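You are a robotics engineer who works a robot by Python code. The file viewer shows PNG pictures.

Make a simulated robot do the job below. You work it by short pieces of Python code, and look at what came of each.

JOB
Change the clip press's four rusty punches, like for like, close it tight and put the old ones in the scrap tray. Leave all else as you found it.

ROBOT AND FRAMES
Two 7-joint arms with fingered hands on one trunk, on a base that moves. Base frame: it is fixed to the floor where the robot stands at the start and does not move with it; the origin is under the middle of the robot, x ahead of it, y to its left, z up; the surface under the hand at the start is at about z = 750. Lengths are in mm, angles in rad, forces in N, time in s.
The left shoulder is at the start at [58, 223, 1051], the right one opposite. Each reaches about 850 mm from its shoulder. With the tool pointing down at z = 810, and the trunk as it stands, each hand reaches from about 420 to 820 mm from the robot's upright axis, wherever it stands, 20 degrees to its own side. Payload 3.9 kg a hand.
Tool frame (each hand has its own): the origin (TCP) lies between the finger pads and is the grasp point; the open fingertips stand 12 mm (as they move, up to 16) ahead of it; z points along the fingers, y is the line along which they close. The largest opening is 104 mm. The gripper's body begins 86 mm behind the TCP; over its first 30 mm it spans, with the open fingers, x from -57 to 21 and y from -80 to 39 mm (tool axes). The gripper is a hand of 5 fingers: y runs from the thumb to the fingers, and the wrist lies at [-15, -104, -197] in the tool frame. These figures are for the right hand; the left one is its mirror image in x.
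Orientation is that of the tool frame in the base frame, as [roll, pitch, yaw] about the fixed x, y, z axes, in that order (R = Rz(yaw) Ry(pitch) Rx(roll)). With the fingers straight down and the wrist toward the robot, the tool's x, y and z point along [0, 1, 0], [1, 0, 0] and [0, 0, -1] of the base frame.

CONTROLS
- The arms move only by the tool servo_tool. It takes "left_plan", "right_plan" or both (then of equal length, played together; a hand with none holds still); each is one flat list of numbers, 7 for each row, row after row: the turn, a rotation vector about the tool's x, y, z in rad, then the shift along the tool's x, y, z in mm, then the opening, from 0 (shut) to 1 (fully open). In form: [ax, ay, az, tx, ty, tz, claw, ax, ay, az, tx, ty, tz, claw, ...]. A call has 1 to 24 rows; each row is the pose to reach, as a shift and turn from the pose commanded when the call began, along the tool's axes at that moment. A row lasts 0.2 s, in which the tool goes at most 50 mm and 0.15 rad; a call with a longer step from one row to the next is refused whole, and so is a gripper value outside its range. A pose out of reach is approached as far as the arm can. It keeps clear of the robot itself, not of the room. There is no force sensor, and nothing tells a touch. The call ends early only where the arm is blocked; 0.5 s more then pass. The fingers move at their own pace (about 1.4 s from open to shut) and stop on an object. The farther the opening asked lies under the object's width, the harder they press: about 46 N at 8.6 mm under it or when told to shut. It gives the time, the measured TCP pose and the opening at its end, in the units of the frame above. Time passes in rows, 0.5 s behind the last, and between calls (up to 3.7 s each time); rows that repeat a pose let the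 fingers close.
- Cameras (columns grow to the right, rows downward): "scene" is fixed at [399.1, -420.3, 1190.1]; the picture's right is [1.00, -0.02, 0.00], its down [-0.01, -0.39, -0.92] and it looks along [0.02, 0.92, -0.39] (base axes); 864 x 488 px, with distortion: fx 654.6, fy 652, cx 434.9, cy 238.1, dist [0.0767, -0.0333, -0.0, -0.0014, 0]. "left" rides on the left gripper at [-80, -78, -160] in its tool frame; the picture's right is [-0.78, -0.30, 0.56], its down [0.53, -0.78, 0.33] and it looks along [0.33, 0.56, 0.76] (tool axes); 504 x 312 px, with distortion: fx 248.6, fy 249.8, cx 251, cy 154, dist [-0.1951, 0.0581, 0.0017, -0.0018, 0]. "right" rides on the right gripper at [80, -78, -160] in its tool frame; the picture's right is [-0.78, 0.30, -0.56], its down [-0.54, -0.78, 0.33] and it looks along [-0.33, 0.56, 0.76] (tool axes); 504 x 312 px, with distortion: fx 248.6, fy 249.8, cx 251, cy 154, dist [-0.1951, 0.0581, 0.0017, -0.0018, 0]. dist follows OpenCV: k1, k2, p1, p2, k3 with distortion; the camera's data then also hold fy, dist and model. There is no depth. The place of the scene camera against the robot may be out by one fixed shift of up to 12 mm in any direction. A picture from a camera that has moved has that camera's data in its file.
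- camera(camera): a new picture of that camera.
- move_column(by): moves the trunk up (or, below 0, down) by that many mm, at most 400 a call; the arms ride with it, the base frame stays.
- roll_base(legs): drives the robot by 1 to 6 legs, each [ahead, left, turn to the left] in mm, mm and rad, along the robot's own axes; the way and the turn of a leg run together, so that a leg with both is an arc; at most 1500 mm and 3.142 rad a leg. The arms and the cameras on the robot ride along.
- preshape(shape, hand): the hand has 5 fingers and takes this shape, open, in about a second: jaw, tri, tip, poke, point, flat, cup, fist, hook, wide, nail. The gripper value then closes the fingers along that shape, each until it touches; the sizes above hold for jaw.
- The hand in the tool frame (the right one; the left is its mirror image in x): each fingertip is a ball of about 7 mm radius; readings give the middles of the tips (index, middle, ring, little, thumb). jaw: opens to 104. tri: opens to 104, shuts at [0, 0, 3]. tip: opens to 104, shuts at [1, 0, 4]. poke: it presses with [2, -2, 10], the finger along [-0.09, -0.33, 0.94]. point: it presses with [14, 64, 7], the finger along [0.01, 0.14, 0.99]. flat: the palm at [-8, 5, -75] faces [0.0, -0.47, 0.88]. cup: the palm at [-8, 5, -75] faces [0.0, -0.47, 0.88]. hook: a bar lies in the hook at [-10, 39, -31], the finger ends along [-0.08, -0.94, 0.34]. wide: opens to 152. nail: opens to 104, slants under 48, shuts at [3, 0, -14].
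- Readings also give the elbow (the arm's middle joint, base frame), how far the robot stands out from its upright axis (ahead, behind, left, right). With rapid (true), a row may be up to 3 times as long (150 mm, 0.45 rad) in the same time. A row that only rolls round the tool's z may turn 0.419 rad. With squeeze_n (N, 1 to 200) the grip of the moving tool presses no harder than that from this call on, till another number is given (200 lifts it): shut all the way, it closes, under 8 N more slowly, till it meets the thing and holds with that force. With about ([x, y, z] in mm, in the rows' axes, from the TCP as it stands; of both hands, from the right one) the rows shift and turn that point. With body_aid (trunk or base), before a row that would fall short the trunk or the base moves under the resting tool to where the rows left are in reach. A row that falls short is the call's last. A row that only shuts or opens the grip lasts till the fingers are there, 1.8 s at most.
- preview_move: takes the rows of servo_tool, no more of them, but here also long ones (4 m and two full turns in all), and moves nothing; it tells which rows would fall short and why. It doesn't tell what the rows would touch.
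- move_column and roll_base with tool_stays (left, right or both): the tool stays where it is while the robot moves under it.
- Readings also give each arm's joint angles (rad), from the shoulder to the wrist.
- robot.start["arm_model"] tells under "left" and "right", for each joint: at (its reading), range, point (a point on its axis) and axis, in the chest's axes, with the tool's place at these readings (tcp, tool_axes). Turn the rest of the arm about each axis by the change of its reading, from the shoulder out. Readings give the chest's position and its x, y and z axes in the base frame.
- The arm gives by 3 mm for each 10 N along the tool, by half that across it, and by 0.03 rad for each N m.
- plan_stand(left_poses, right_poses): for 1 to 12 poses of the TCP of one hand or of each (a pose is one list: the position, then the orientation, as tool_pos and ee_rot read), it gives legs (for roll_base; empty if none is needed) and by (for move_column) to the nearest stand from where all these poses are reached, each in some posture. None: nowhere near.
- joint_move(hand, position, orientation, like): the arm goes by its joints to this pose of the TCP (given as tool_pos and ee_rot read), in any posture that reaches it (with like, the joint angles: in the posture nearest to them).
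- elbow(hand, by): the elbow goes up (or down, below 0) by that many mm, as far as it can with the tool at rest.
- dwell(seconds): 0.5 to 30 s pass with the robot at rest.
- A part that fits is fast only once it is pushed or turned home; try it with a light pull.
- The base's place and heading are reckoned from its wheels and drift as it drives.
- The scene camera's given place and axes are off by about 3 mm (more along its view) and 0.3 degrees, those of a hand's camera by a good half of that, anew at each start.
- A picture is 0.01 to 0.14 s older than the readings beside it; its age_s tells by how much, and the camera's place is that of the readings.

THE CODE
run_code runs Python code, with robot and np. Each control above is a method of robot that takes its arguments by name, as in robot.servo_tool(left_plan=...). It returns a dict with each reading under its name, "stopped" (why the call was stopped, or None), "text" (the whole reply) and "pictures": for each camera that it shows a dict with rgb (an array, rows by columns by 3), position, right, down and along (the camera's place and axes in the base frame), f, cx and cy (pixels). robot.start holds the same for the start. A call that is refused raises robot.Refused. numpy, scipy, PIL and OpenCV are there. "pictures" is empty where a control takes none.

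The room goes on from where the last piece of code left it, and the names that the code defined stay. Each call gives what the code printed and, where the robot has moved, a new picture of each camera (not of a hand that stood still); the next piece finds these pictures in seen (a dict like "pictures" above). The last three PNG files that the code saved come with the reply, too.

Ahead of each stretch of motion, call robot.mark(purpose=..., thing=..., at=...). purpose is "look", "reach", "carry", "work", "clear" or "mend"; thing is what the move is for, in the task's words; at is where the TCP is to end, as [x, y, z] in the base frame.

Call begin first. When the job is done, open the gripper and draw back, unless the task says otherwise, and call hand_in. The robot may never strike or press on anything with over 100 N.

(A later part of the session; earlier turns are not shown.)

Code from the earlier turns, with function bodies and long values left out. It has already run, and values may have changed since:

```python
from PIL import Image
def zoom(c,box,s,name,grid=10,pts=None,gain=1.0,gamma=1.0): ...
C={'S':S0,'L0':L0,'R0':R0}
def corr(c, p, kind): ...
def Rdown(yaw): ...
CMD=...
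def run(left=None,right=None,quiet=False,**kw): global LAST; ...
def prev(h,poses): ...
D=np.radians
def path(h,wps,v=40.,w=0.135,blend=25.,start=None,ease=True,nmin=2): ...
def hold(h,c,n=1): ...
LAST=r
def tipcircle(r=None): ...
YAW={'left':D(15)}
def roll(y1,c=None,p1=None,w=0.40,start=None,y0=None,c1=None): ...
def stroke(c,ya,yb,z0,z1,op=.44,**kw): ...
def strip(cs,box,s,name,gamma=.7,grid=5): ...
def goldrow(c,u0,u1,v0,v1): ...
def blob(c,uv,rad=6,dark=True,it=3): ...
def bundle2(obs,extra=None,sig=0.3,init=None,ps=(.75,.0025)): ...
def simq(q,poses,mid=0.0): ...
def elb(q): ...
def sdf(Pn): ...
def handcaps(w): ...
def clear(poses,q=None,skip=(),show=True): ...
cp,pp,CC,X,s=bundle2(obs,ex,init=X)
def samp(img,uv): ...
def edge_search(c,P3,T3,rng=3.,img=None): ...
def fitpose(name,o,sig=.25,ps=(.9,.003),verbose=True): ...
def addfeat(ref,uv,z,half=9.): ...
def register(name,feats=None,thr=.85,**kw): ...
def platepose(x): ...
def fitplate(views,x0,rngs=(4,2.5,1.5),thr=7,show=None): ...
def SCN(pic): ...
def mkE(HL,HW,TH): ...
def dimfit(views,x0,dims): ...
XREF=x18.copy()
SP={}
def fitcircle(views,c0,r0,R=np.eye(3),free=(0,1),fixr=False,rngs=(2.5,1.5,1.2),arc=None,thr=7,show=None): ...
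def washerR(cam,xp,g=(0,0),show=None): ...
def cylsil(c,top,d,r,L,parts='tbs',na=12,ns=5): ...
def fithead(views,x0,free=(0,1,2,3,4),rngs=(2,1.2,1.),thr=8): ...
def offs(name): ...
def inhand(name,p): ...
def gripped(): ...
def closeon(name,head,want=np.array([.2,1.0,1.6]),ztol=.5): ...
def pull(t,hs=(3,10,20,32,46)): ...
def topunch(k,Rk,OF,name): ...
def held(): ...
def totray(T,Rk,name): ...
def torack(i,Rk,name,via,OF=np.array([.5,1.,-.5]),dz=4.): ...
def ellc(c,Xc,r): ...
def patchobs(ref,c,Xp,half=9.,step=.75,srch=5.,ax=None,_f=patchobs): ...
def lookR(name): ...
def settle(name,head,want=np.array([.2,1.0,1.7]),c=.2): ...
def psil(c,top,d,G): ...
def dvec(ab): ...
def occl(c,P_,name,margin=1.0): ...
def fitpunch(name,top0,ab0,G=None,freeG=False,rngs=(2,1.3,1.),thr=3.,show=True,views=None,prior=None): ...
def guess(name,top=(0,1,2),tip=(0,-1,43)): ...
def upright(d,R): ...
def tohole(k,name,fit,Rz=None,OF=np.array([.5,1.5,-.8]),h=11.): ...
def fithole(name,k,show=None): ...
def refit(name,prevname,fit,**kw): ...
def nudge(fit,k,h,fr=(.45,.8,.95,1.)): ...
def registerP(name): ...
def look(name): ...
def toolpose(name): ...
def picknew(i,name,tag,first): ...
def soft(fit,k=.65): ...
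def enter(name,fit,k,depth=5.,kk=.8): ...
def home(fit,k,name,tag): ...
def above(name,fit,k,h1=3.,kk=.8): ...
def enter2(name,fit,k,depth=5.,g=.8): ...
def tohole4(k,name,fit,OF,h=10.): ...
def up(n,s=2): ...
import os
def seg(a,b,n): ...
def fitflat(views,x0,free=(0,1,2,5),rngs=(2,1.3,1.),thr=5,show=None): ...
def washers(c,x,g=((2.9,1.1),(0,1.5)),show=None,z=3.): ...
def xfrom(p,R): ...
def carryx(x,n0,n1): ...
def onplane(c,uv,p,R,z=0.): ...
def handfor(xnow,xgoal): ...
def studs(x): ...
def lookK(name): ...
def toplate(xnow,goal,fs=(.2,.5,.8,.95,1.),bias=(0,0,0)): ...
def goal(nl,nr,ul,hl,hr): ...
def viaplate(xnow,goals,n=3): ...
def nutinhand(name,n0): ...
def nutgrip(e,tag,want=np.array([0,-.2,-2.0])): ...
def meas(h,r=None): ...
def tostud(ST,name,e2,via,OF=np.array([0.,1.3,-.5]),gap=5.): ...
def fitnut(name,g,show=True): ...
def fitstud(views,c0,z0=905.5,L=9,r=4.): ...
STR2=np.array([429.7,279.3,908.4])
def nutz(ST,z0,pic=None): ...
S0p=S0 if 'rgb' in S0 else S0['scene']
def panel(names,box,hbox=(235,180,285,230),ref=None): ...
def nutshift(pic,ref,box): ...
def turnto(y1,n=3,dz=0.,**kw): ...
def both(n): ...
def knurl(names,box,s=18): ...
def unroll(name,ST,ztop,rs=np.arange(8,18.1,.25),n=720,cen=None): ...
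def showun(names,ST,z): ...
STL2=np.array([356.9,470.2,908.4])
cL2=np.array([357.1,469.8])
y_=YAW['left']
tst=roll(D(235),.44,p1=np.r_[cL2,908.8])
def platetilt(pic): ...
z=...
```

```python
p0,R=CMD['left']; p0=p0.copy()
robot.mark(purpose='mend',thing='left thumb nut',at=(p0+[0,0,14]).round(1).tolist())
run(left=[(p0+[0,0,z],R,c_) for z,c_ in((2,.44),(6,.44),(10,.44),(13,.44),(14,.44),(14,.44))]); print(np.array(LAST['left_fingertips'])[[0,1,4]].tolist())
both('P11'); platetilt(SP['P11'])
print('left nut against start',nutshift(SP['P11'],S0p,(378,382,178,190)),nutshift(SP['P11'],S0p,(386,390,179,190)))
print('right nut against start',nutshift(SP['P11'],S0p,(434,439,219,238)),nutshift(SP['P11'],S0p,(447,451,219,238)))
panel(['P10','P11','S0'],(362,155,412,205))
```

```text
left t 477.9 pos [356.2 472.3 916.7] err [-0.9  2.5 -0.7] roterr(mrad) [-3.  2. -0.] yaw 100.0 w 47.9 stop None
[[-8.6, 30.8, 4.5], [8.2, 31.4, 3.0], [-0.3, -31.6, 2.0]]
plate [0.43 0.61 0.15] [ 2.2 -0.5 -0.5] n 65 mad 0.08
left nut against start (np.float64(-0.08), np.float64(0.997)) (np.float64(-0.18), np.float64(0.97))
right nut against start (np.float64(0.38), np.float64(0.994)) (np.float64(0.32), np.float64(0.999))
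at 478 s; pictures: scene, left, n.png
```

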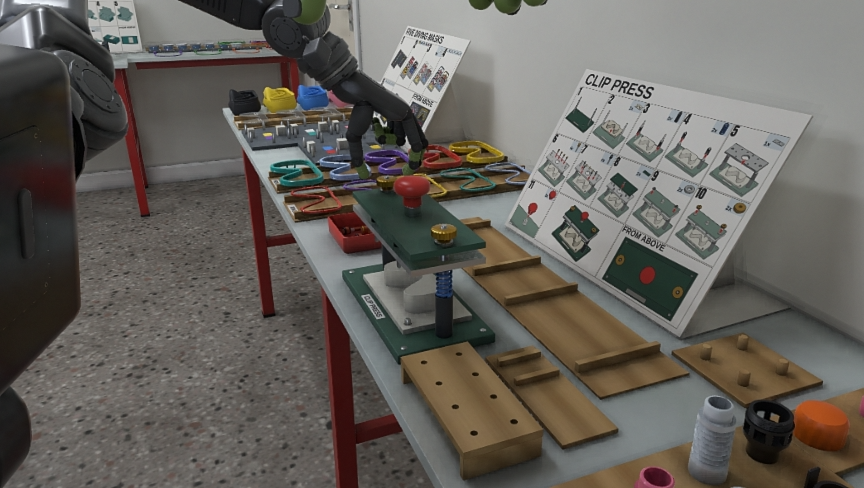

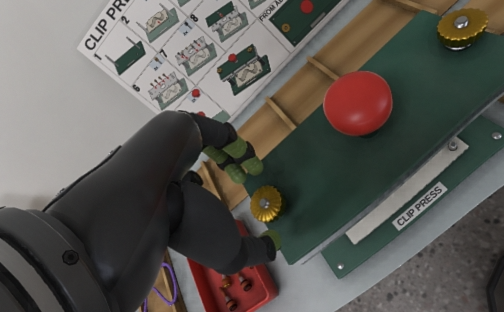

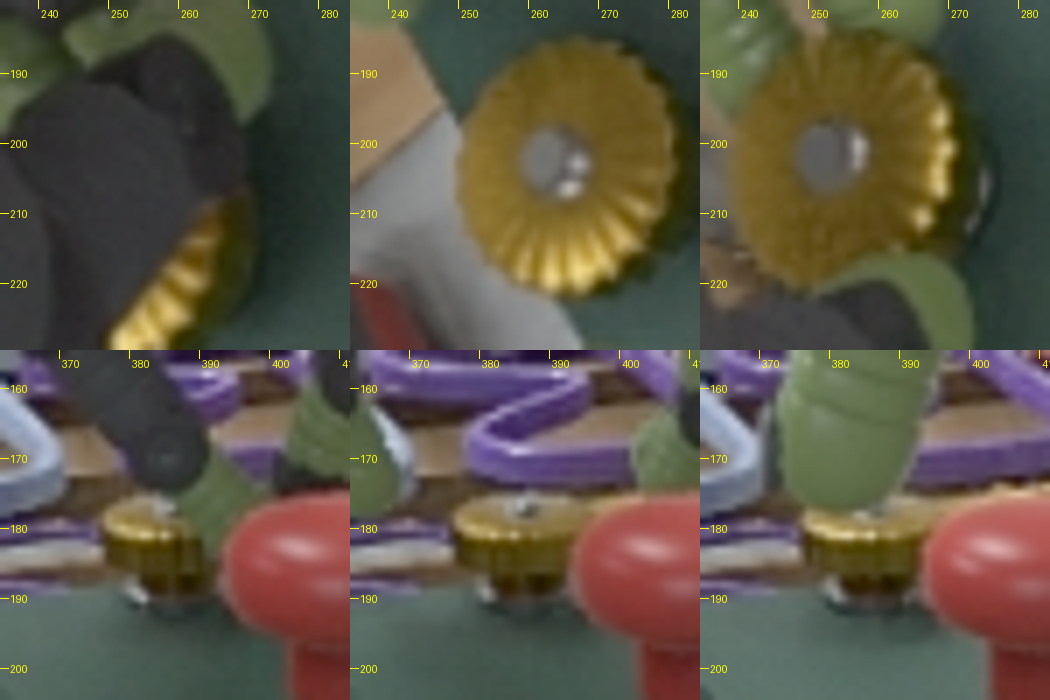

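```python
c,sc=lookK('P12')
x_,m,k=fitcircle([c],np.r_[STL2[:2],903.6],14.8,fixr=False,rngs=(3,2,1.5),thr=5,arc=0.); print(x_,m,k)
x2,m,k=fitcircle([c],np.r_[STL2[:2],908.4],2.9,fixr=True,rngs=(2,1.5,1.),thr=4,arc=0.); print(x2,m,k)
tp,tR=toolpose('P12'); print('nut in tool',tR.T@(x_[:3]-tp),tR.T@(x2[:3]-tp))
# did the press move?
def shiftbox(a,b,box):
    import cv2
    u0,v0,u1,v1=box; A=cv2.cvtColor(a['rgb'],cv2.COLOR_RGB2GRAY).astype(np.float32); B=cv2.cvtColor(b['rgb'],cv2.COLOR_RGB2GRAY).astype(np.float32)
    M=np.eye(2,3,dtype=np.float32); cc,M=cv2.findTransformECC(B[v0:v1,u0:u1],A[v0:v1,u0:u1],M,cv2.MOTION_TRANSLATION,(3,100,1e-6),None,1); return M[:,2].round(2),round(cc,3)
for nm,bx in (('base left corner',(336,260,372,290)),('label',(358,290,388,324)),('base right',(392,335,425,365)),('base far right',(470,320,500,346)),('rack',(440,430,500,482)),('small board',(560,415,625,452)),('tray',(324,226,356,256))):
    print(nm,shiftbox(SP['P12'],S0p,bx))
```

```text
P12 n 11 median px 0.23 max 1.01 tool [355.93 472.45 915.79]
  offset from command [-1.17  2.65 -1.61]
[357.25 470.58 903.6   14.74] 0.1004726116829738 24
[356.89 470.16 908.4    2.9 ] 0.055237542077136444 24
nut in tool [-2.02  0.99 12.2 ] [-2.39  0.55  7.4 ]
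base left corner (array([ 0.  , -0.01], dtype=float32), 0.999)
label (array([-0.,  0.], dtype=float32), 0.997)
base right (array([-0.04, -0.  ], dtype=float32), 0.979)
base far right (array([-0.02,  0.01], dtype=float32), 0.996)
rack (array([ 0.27, -0.29], dtype=float32), 0.939)
small board (array([ 0.06, -0.03], dtype=float32), 0.991)
tray (array([0.4 , 0.32], dtype=float32), 0.935)
at 478 s; pictures: none, as the robot has not moved
```

```python
robot.mark(purpose='work',thing='left thumb nut',at=[357.9,468.3,904.3])
p0,R=CMD['left']; p0=p0.copy(); t=np.array([357.9,468.3,904.3]); YAW['left']=D(100)
run(left=[(p0+(t-p0)*f,R,.44) for f in(.3,.65,.9,1.)]+[(t,R,0.)],squeeze_n=35); print(np.array(LAST['left_fingertips'])[[0,1,4]].tolist()); both('P13')
turnto(73.,n=4); both('P14')
showun(['P12','P13','P14'],STL2,905.2); panel(['P12','P13','P14'],(362,155,412,205))
for n in ('P13','P14'): print(n,nutshift(SP[n],S0p,(379,383,178,190))); platetilt(SP[n])
```

```text
left t 480.6 pos [358.8 470.  903.4] err [ 0.9  1.7 -0.9] roterr(mrad) [-5.  2. -0.] yaw 100.0 w 23.6 stop None
[[-8.9, 15.7, 3.8], [8.9, 14.7, 3.2], [0.7, -19.7, 2.2]]
left t 481.9 pos [356.2 469.  904.7] err [-1.7  0.7  0.4] roterr(mrad) [-3.  4. -3.] yaw 72.8 w 13.6 stop None
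[[-15.3, 7.3, 1.8], [8.7, 17.1, 4.3], [-5.3, -16.3, 2.9]]
P13 (np.float64(-0.2), np.float64(0.991))
plate [0.43 0.61 0.29] [ 3.3  1.4 -0.5] n 65 mad 0.11
P14 (np.float64(-0.24), np.float64(0.991))
plate [0.43 0.61 0.33] [ 4.   0.2 -0.5] n 58 mad 0.11
at 482 s; pictures: scene, left, u.png, n.png
```

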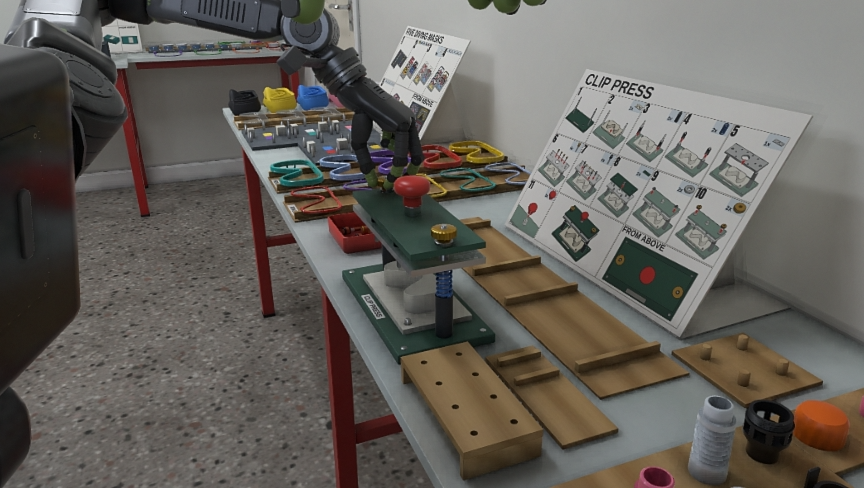

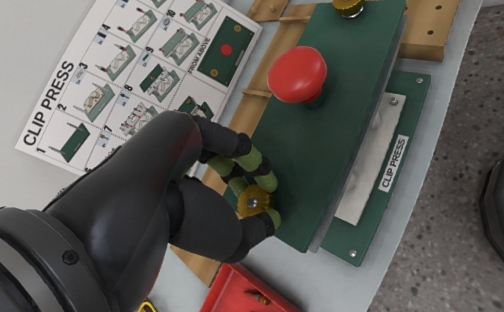

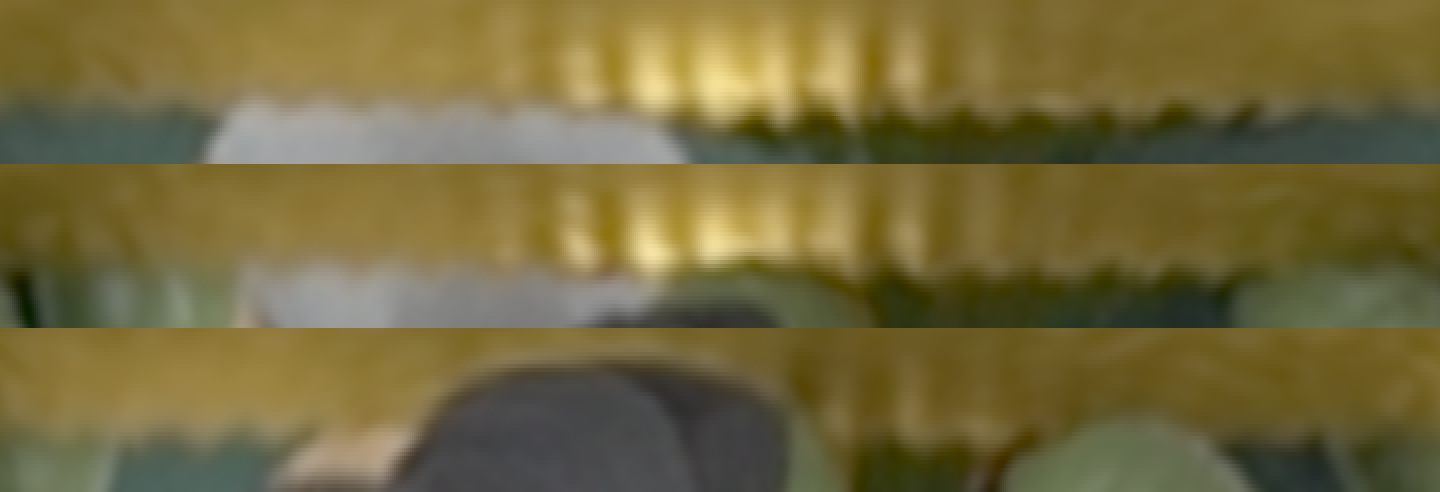

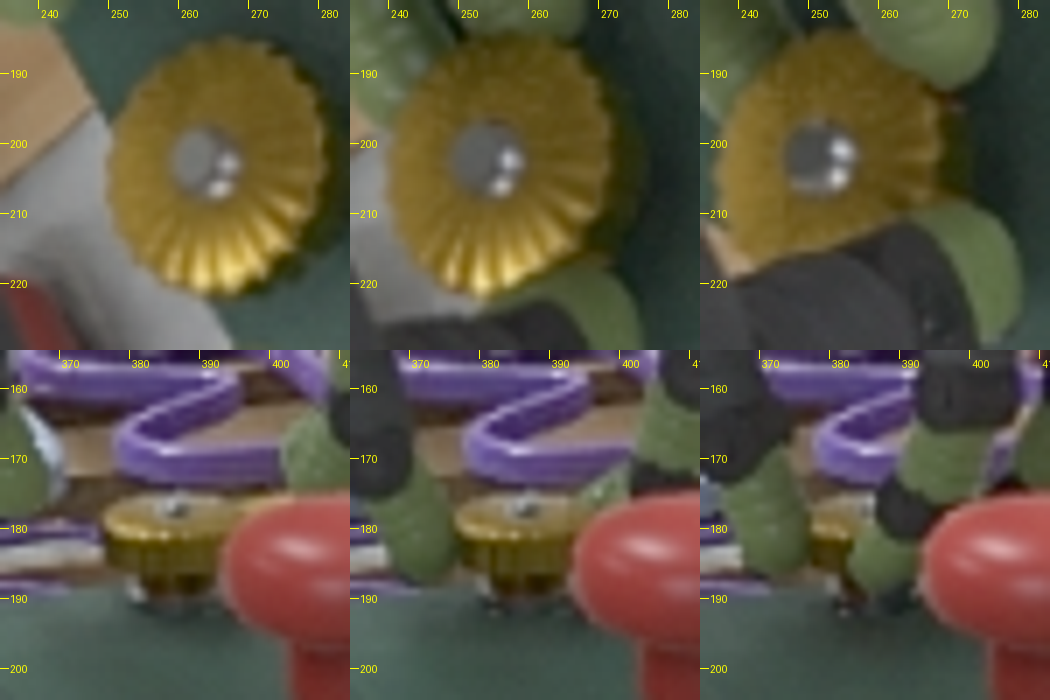

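```python
from scipy.interpolate import CubicSpline as CS
def vshift(pic,ref,cols,rows,ch=0):
    out=[]
    for u in cols:
        a=pic['rgb'][:,u[0]:u[1],ch].astype(float).mean(1); b=ref['rgb'][:,u[0]:u[1],ch].astype(float).mean(1)
        fa,fb=CS(np.arange(len(a)),a).derivative(),CS(np.arange(len(b)),b).derivative(); v=np.arange(rows[0],rows[1],.2); ss=np.arange(-1.5,1.5,.01)
        cc=[np.corrcoef(fa(v+s),fb(v))[0,1] for s in ss]; i=int(np.argmax(cc)); out.append((round(float(ss[i]),2),round(float(cc[i]),2)))
    return out
for n in ('P11','P12','P13'):
    print(n,'left rim bottom',vshift(SP[n],S0p,[(381,385),(385,389)],(184,188.5)),'rim top',vshift(SP[n],S0p,[(379,383),(383,387)],(179.5,183.5)),'washer',vshift(SP[n],S0p,[(383,390)],(189,194),1))
    print(n,'right rim bottom',vshift(SP[n],S0p,[(438,443),(443,448)],(237,241.5)),'rim top',vshift(SP[n],S0p,[(434,439),(439,445)],(229,235)),'far',vshift(SP[n],S0p,[(435,439),(448,452)],(220,226)))
    print(n,'plate left end',vshift(SP[n],S0p,[(356,360),(362,366)],(186,194),1),'right end',vshift(SP[n],S0p,[(418,424),(466,472)],(243,262),1))
ims=[]
for n in ('S0','P12'):
    zoom(SCN(SP[n]),(372,170,400,198),24,'_t.png',gamma=.7,grid=2); ims.append(Image.open('_t.png').copy())
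for n in ('S0','P12'):
    zoom(SCN(SP[n]),(429,219,457,247),24,'_t.png',gamma=.7,grid=2); ims.append(Image.open('_t.png').copy())
os.remove('_t.png'); W=Image.new('RGB',(1344,1344)); [W.paste(im,(672*(i%2),672*(i//2))) for i,im in enumerate(ims)]; W.save('n.png')
def protr(n,ST):
    c=CC[n] if n in CC else corr(C[n],cp['left'],0)
    try:
        a,m1,k1=fitcircle([c],np.r_[ST[:2],903.6],14.75,fixr=True,rngs=(4,2.5,1.5),thr=5,arc=0.1)
        v=a[:3]-c['position']; hv=v[:2]/np.linalg.norm(v[:2]); tn=np.linalg.norm(v[:2])/-v[2]
        b,m2,k2=fitcircle([c],np.r_[a[:2]-.4*hv,908.4],2.9,fixr=True,rngs=(1.5,1.,.8),thr=4,arc=0.1)
        d=a[:2]-b[:2]; print(n,'rim z %.2f'%(903.6+(d@hv)/tn),'side %.2f'%(d@[-hv[1],hv[0]]),'mad %.2f %.2f'%(m1,m2),k1,k2,'dist %.0f'%np.linalg.norm(v))
    except Exception as ex: print(n,ex)
for n in ('L1','L2','L3','P9','P11','P12','P13','P14'): protr(n,STL2)
for n in ('L9','L10','L11','M10','M11','M12','M14','M15'): protr(n,STR2)
```

```text
P11 left rim bottom [(0.0, 0.94), (-0.08, 0.98)] rim top [(-0.08, 0.99), (0.0, 1.0)] washer [(0.03, 0.84)]
P11 right rim bottom [(0.15, 0.76), (0.16, 0.97)] rim top [(0.29, 0.98), (0.54, 0.93)] far [(0.4, 0.98), (0.26, 0.98)]
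P11 plate left end [(-0.04, 0.99), (0.0, 1.0)] right end [(0.07, 0.98), (0.2, 0.94)]
P12 left rim bottom [(-0.05, 0.96), (-0.05, 0.99)] rim top [(-0.08, 0.99), (0.0, 1.0)] washer [(-0.04, 0.8)]
P12 right rim bottom [(0.14, 0.76), (0.14, 0.98)] rim top [(0.3, 0.98), (0.53, 0.93)] far [(0.39, 0.98), (0.22, 0.99)]
P12 plate left end [(-0.03, 1.0), (0.0, 1.0)] right end [(0.06, 0.98), (0.18, 0.93)]
P13 left rim bottom [(-0.15, 0.96), (-0.04, 1.0)] rim top [(-0.12, 0.98), (-0.01, 0.99)] washer [(-0.1, 0.81)]
P13 right rim bottom [(0.2, 0.79), (0.17, 0.97)] rim top [(0.3, 0.98), (0.54, 0.93)] far [(0.39, 0.98), (0.31, 0.98)]
P13 plate left end [(-0.05, 0.99), (-0.01, 0.99)] right end [(0.07, 0.98), (0.24, 0.93)]
L1 rim z 904.66 side 0.06 mad 0.13 0.08 22 22 dist 213
L2 rim z 904.64 side -0.29 mad 0.19 0.09 22 22 dist 195
L3 rim z 904.14 side -0.85 mad 0.21 0.13 21 22 dist 195
P9 rim z 903.99 side 0.33 mad 0.23 0.12 23 23 dist 196
P11 rim z 904.58 side -0.07 mad 0.09 0.03 22 22 dist 207
P12 rim z 904.45 side -0.08 mad 0.11 0.05 22 22 dist 205
P13 rim z 904.15 side -0.34 mad 0.25 0.16 22 22 dist 194
P14 rim z 904.71 side -0.09 mad 0.27 0.05 23 23 dist 197
L9 rim z 903.71 side -0.00 mad nan nan 0 0 dist 199
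L10 rim z 903.65 side 0.00 mad nan nan 0 0 dist 194
L11 rim z 903.65 side 0.00 mad nan nan 0 0 dist 194
M10 rim z 904.21 side 0.22 mad 0.17 0.13 22 23 dist 197
M11 rim z 903.75 side -0.00 mad 0.17 0.08 23 23 dist 196
M12 rim z 903.59 side 0.19 mad 0.23 0.08 23 23 dist 196
M14 rim z 903.96 side 0.20 mad 0.25 0.13 23 22 dist 195
M15 rim z 903.48 side 0.25 mad 0.32 0.07 22 23 dist 196
at 482 s; pictures: n.png
```

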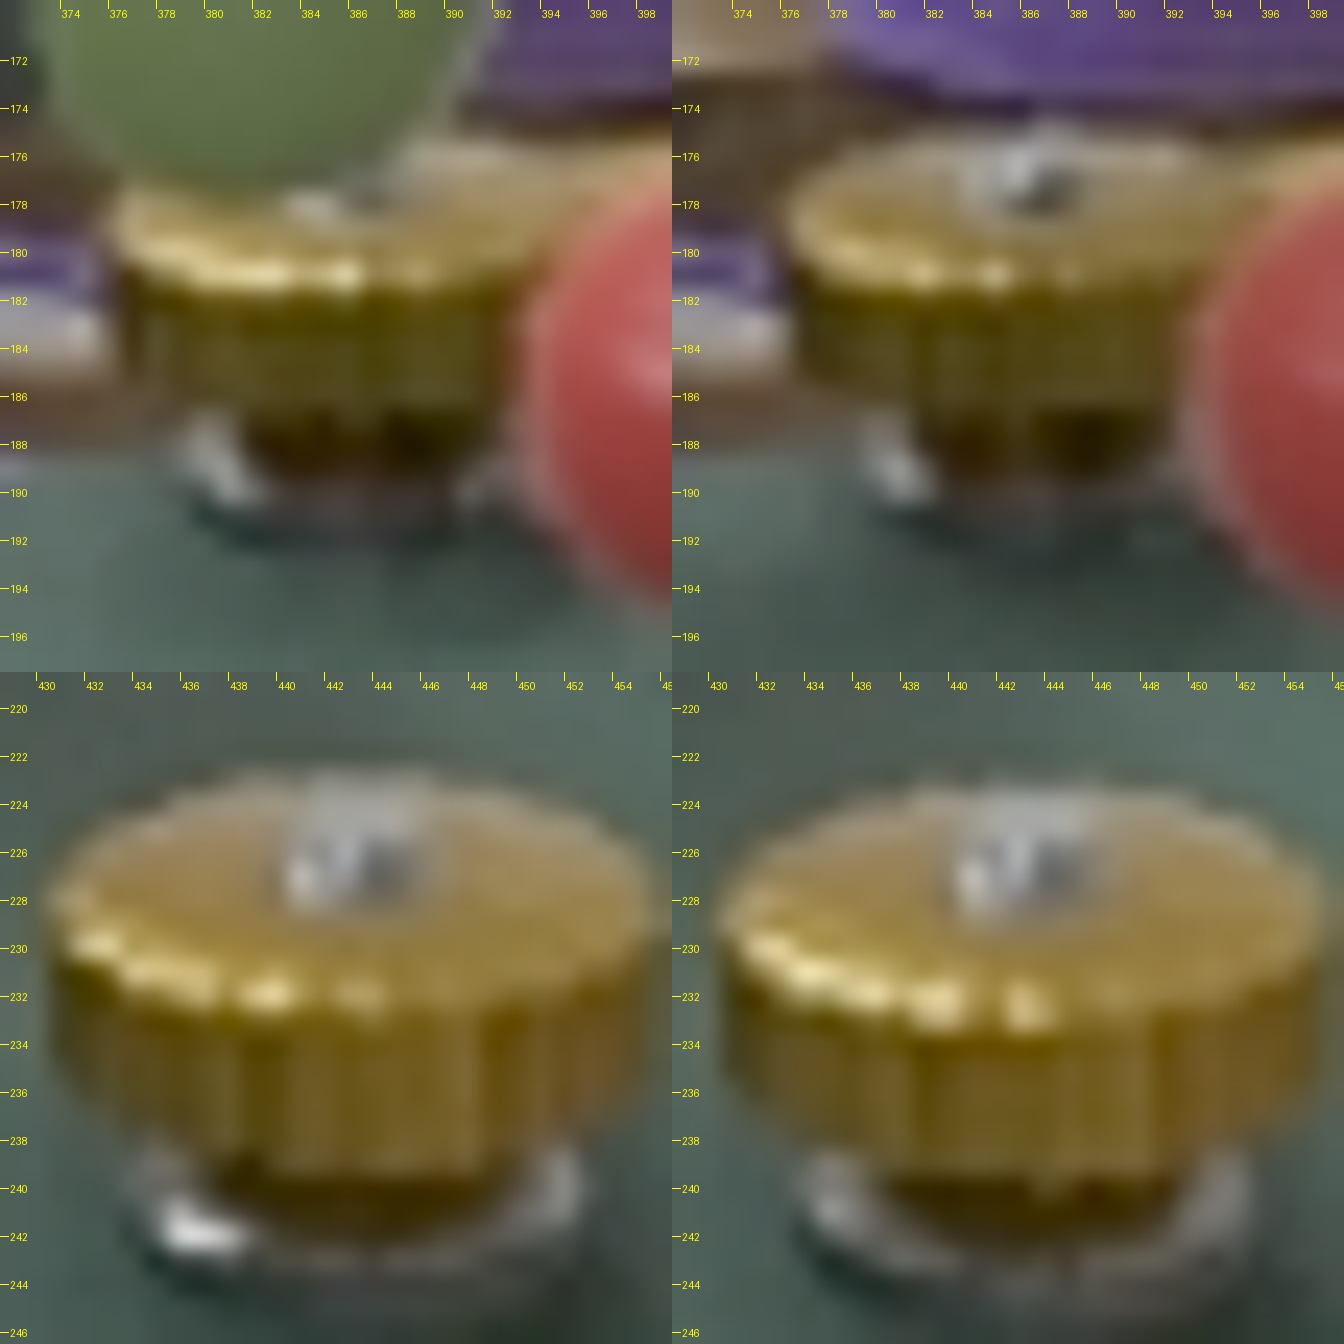

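```python
p0,R=CMD['left']; p0=p0.copy()
run(left=[(p0+[0,0,1.5],R,0.),(p0+[0,0,3.],R,0.)]); both('P15')
print('plate while pulling',end=' '); platetilt(SP['P15'])
p0=CMD['left'][0].copy(); tend=np.array([335.,470.,1060.])
ps=path('left',[(p0+[0,0,45],None,.5),(tend,Rdown(D(78)),1.)],blend=30,v=34,start=(p0,R,.44)); ps+=[ps[-1]]*2
clear(ps,skip=('studL',)); pv=prev('left',ps); print(pv[:300]); print(robot.start['left_tool_pos'],robot.start['right_tool_pos'],LAST['right_tool_pos'])
if pv.startswith('every row'):
    robot.mark(purpose='clear',thing='clip press',at=tend.tolist())
    run(left=hold('left',.44)+ps); both('F1')
    Image.fromarray(SP['F1']['rgb']).resize((1728,976),Image.LANCZOS).save('sc.png'); Image.fromarray(C['F1']['rgb']).resize((1512,936),Image.LANCZOS).save('lf.png')
```

```text
left t 482.6 pos [356.  469.1 905. ] err [-1.9  0.8 -2.3] roterr(mrad) [-5.  4. -3.] yaw 72.8 w 13.5 stop None
plate while pulling plate [0.43 0.61 0.37] [ 4.2  0.9 -0.5] n 59 mad 0.11
rows 9 q_end [ 0.96  2.18 -0.5   1.92  2.23 -1.13 -0.2 ] elbow [ -59.  497. 1189.] max ik err 0.0 [(('index', 'plates'), 30, 0), (('index2', 'knob'), 33, 0), (('index', 'knob'), 34, 0), (('thumb', 'plates'), 37, 0), (('mid', 'knob'), 50, 0)]
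every row is in reach
left fingertips at the last pose, as now bent (base frame): [[339.0, 455.0, 1057.0], [353.0, 477.0, 1055.0], [336.0, 497.0, 1125.0], [338.0, 509.0, 1130.0], [317.0, 469.0, 1057.0]]
[316.9, 396.3, 1084.4] [434.2, 43.2, 1049.9] [398.2, -90.9, 1171.4]
left t 486.0 pos [ 332.9  471.8 1059.5] err [-2.1  1.8 -0.5] roterr(mrad) [-1. -3. -0.] yaw 78.0 w 102.8 stop None
at 486 s; pictures: scene, left, sc.png, lf.png
```

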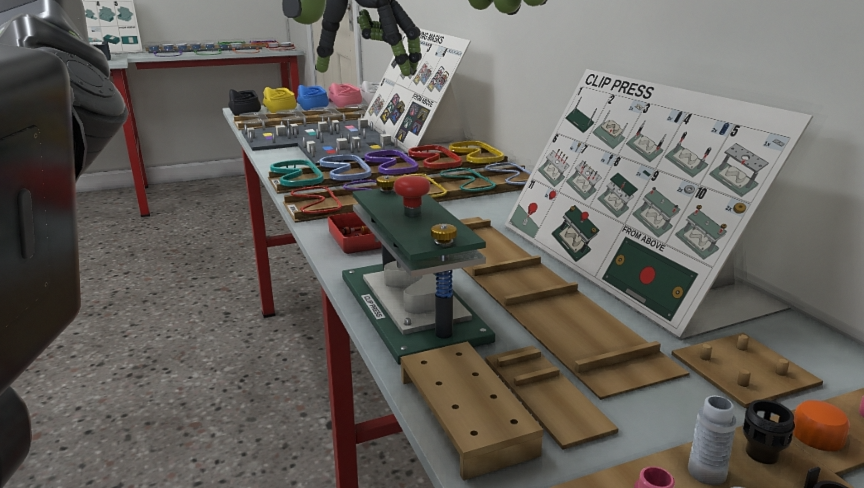

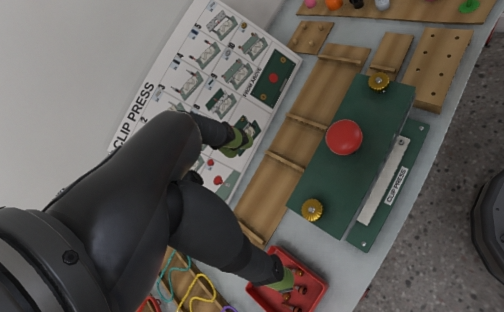

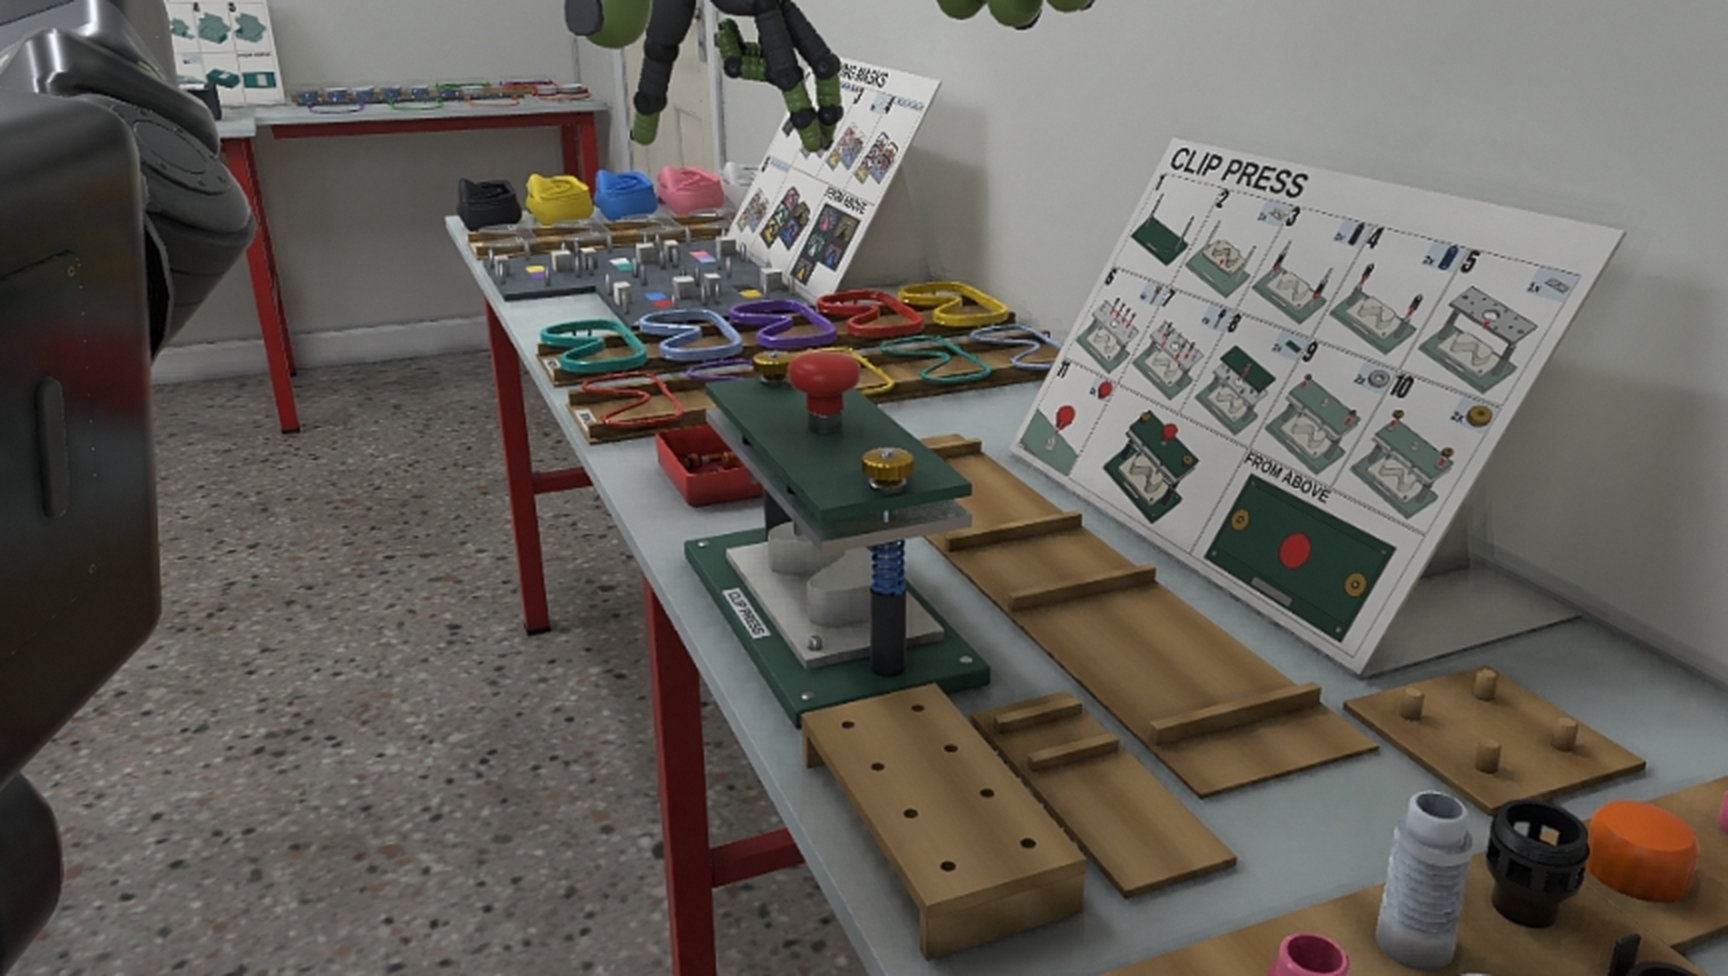

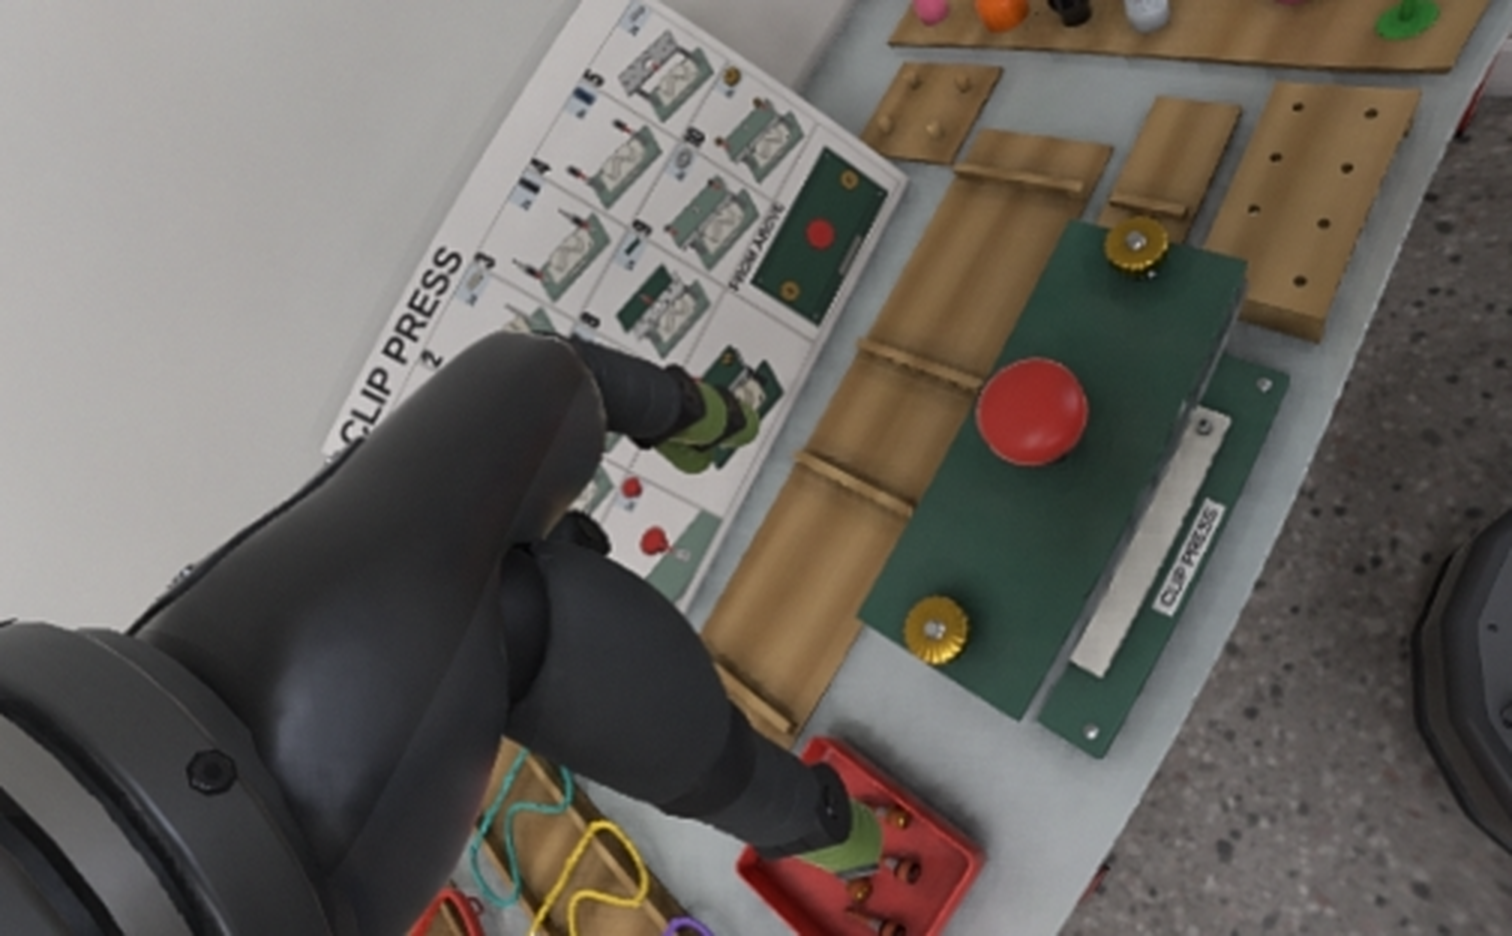

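```python
F=SP['F1']; platetilt(F)
print('left nut',vshift(F,S0p,[(381,385),(385,389)],(184,188.5)),vshift(F,S0p,[(379,383),(383,387)],(179.5,183.5)),'right nut',vshift(F,S0p,[(434,439),(439,445)],(229,235)))
print('knob',shiftbox(F,S0p,(398,186,432,220)))
for nm,bx in (('base',(336,260,372,290)),('long board',(560,345,690,400)),('peg board',(668,330,826,408)),('sign',(570,60,815,200)),('rack',(400,350,445,440)),('tray',(324,232,356,256)),('masks',(262,150,345,222)),('snorkel parts',(680,392,860,486))):
    print(nm,shiftbox(F,S0p,bx))
d=np.abs(F['rgb'].astype(float)-S0p['rgb'].astype(float)).mean(2)
W=Image.new('RGB',(1728,976)); W.paste(Image.fromarray(S0p['rgb']),(0,0)); W.paste(Image.fromarray(F['rgb']),(864,0)); W.paste(Image.fromarray(np.clip(d*5,0,255).astype(np.uint8)).convert('RGB'),(0,488))
W.paste(Image.fromarray(C['P3']['rgb'][240:312,180:300]).resize((813,488),Image.LANCZOS),(864,488)); W.save('cmp.png')
```

```text
plate [0.43 0.61 0.34] [ 4.1  0.9 -0.5] n 72 mad 0.10
left nut [(-0.01, 0.98), (-0.04, 0.98)] [(-0.02, 1.0), (-0.01, 1.0)] right nut [(0.35, 0.98), (0.53, 0.94)]
knob (array([-0.02,  0.02], dtype=float32), 0.976)
base (array([0.03, 0.03], dtype=float32), 0.999)
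long board (array([ 0.04, -0.01], dtype=float32), 0.995)
peg board (array([-0.  ,  0.02], dtype=float32), 0.998)
sign (array([-0.,  0.], dtype=float32), 0.995)
rack (array([ 0.07, -0.  ], dtype=float32), 0.968)
tray (array([0.76, 0.65], dtype=float32), 0.951)
masks (array([0.01, 0.  ], dtype=float32), 1.0)
snorkel parts (array([-0.01,  0.01], dtype=float32), 0.998)
at 486 s; pictures: cmp.png
```

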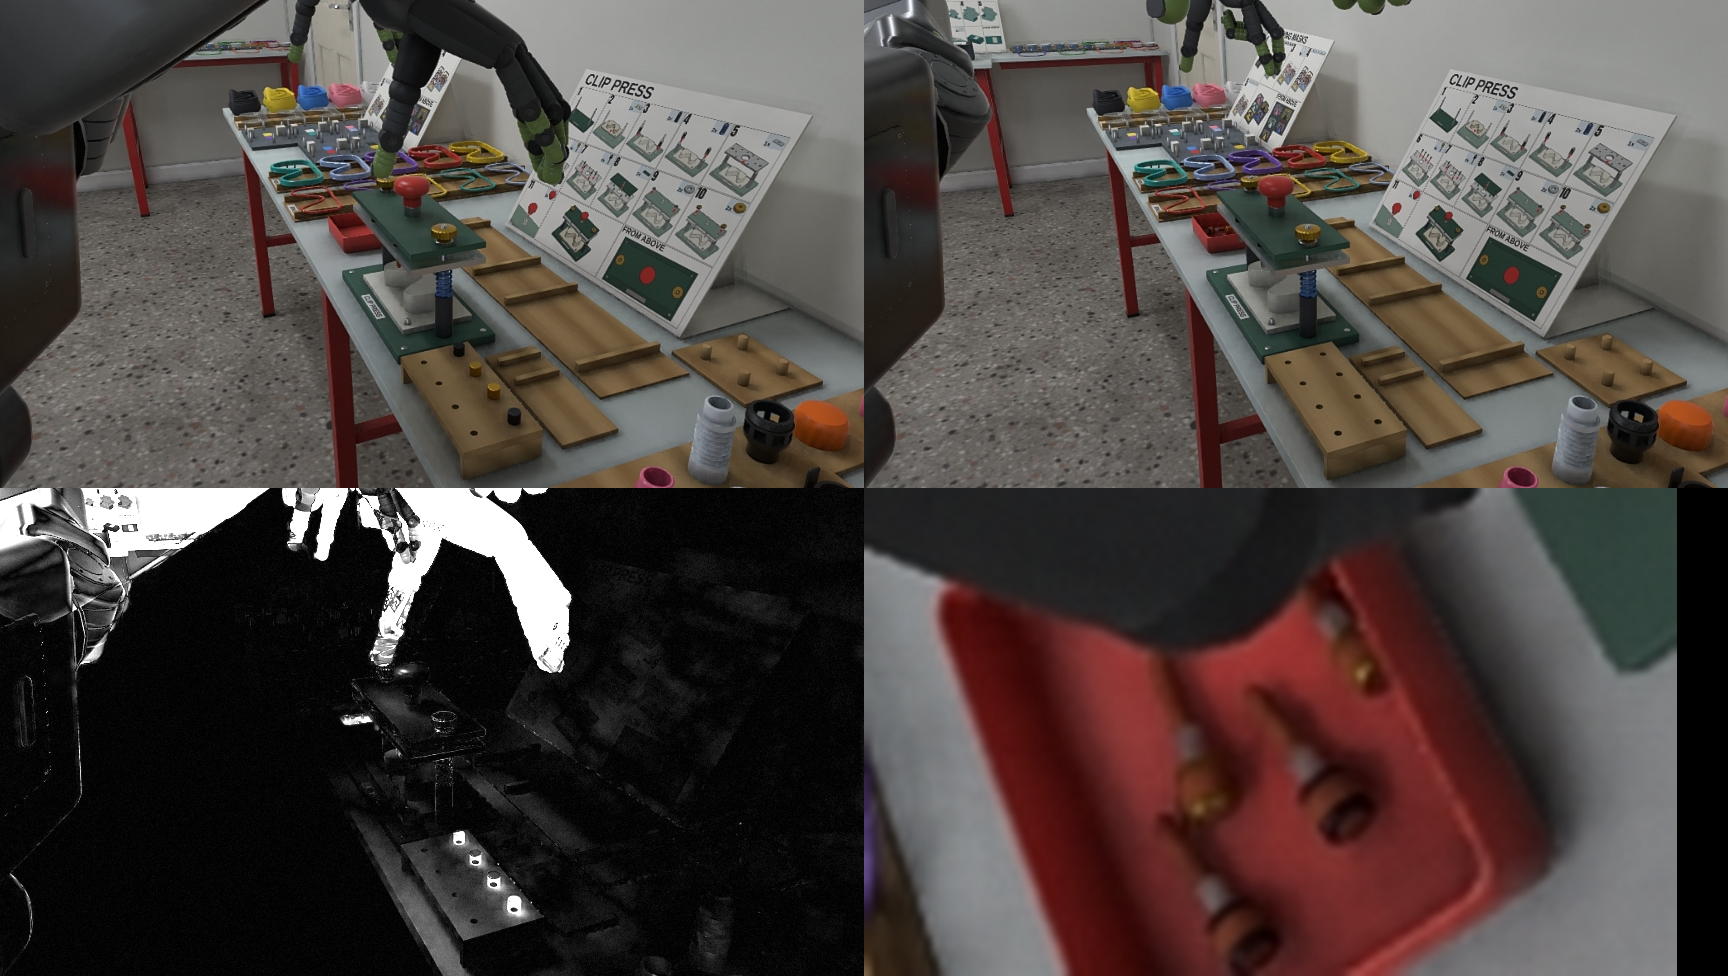

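Request:
hand_in()

```text
Handed in.
```

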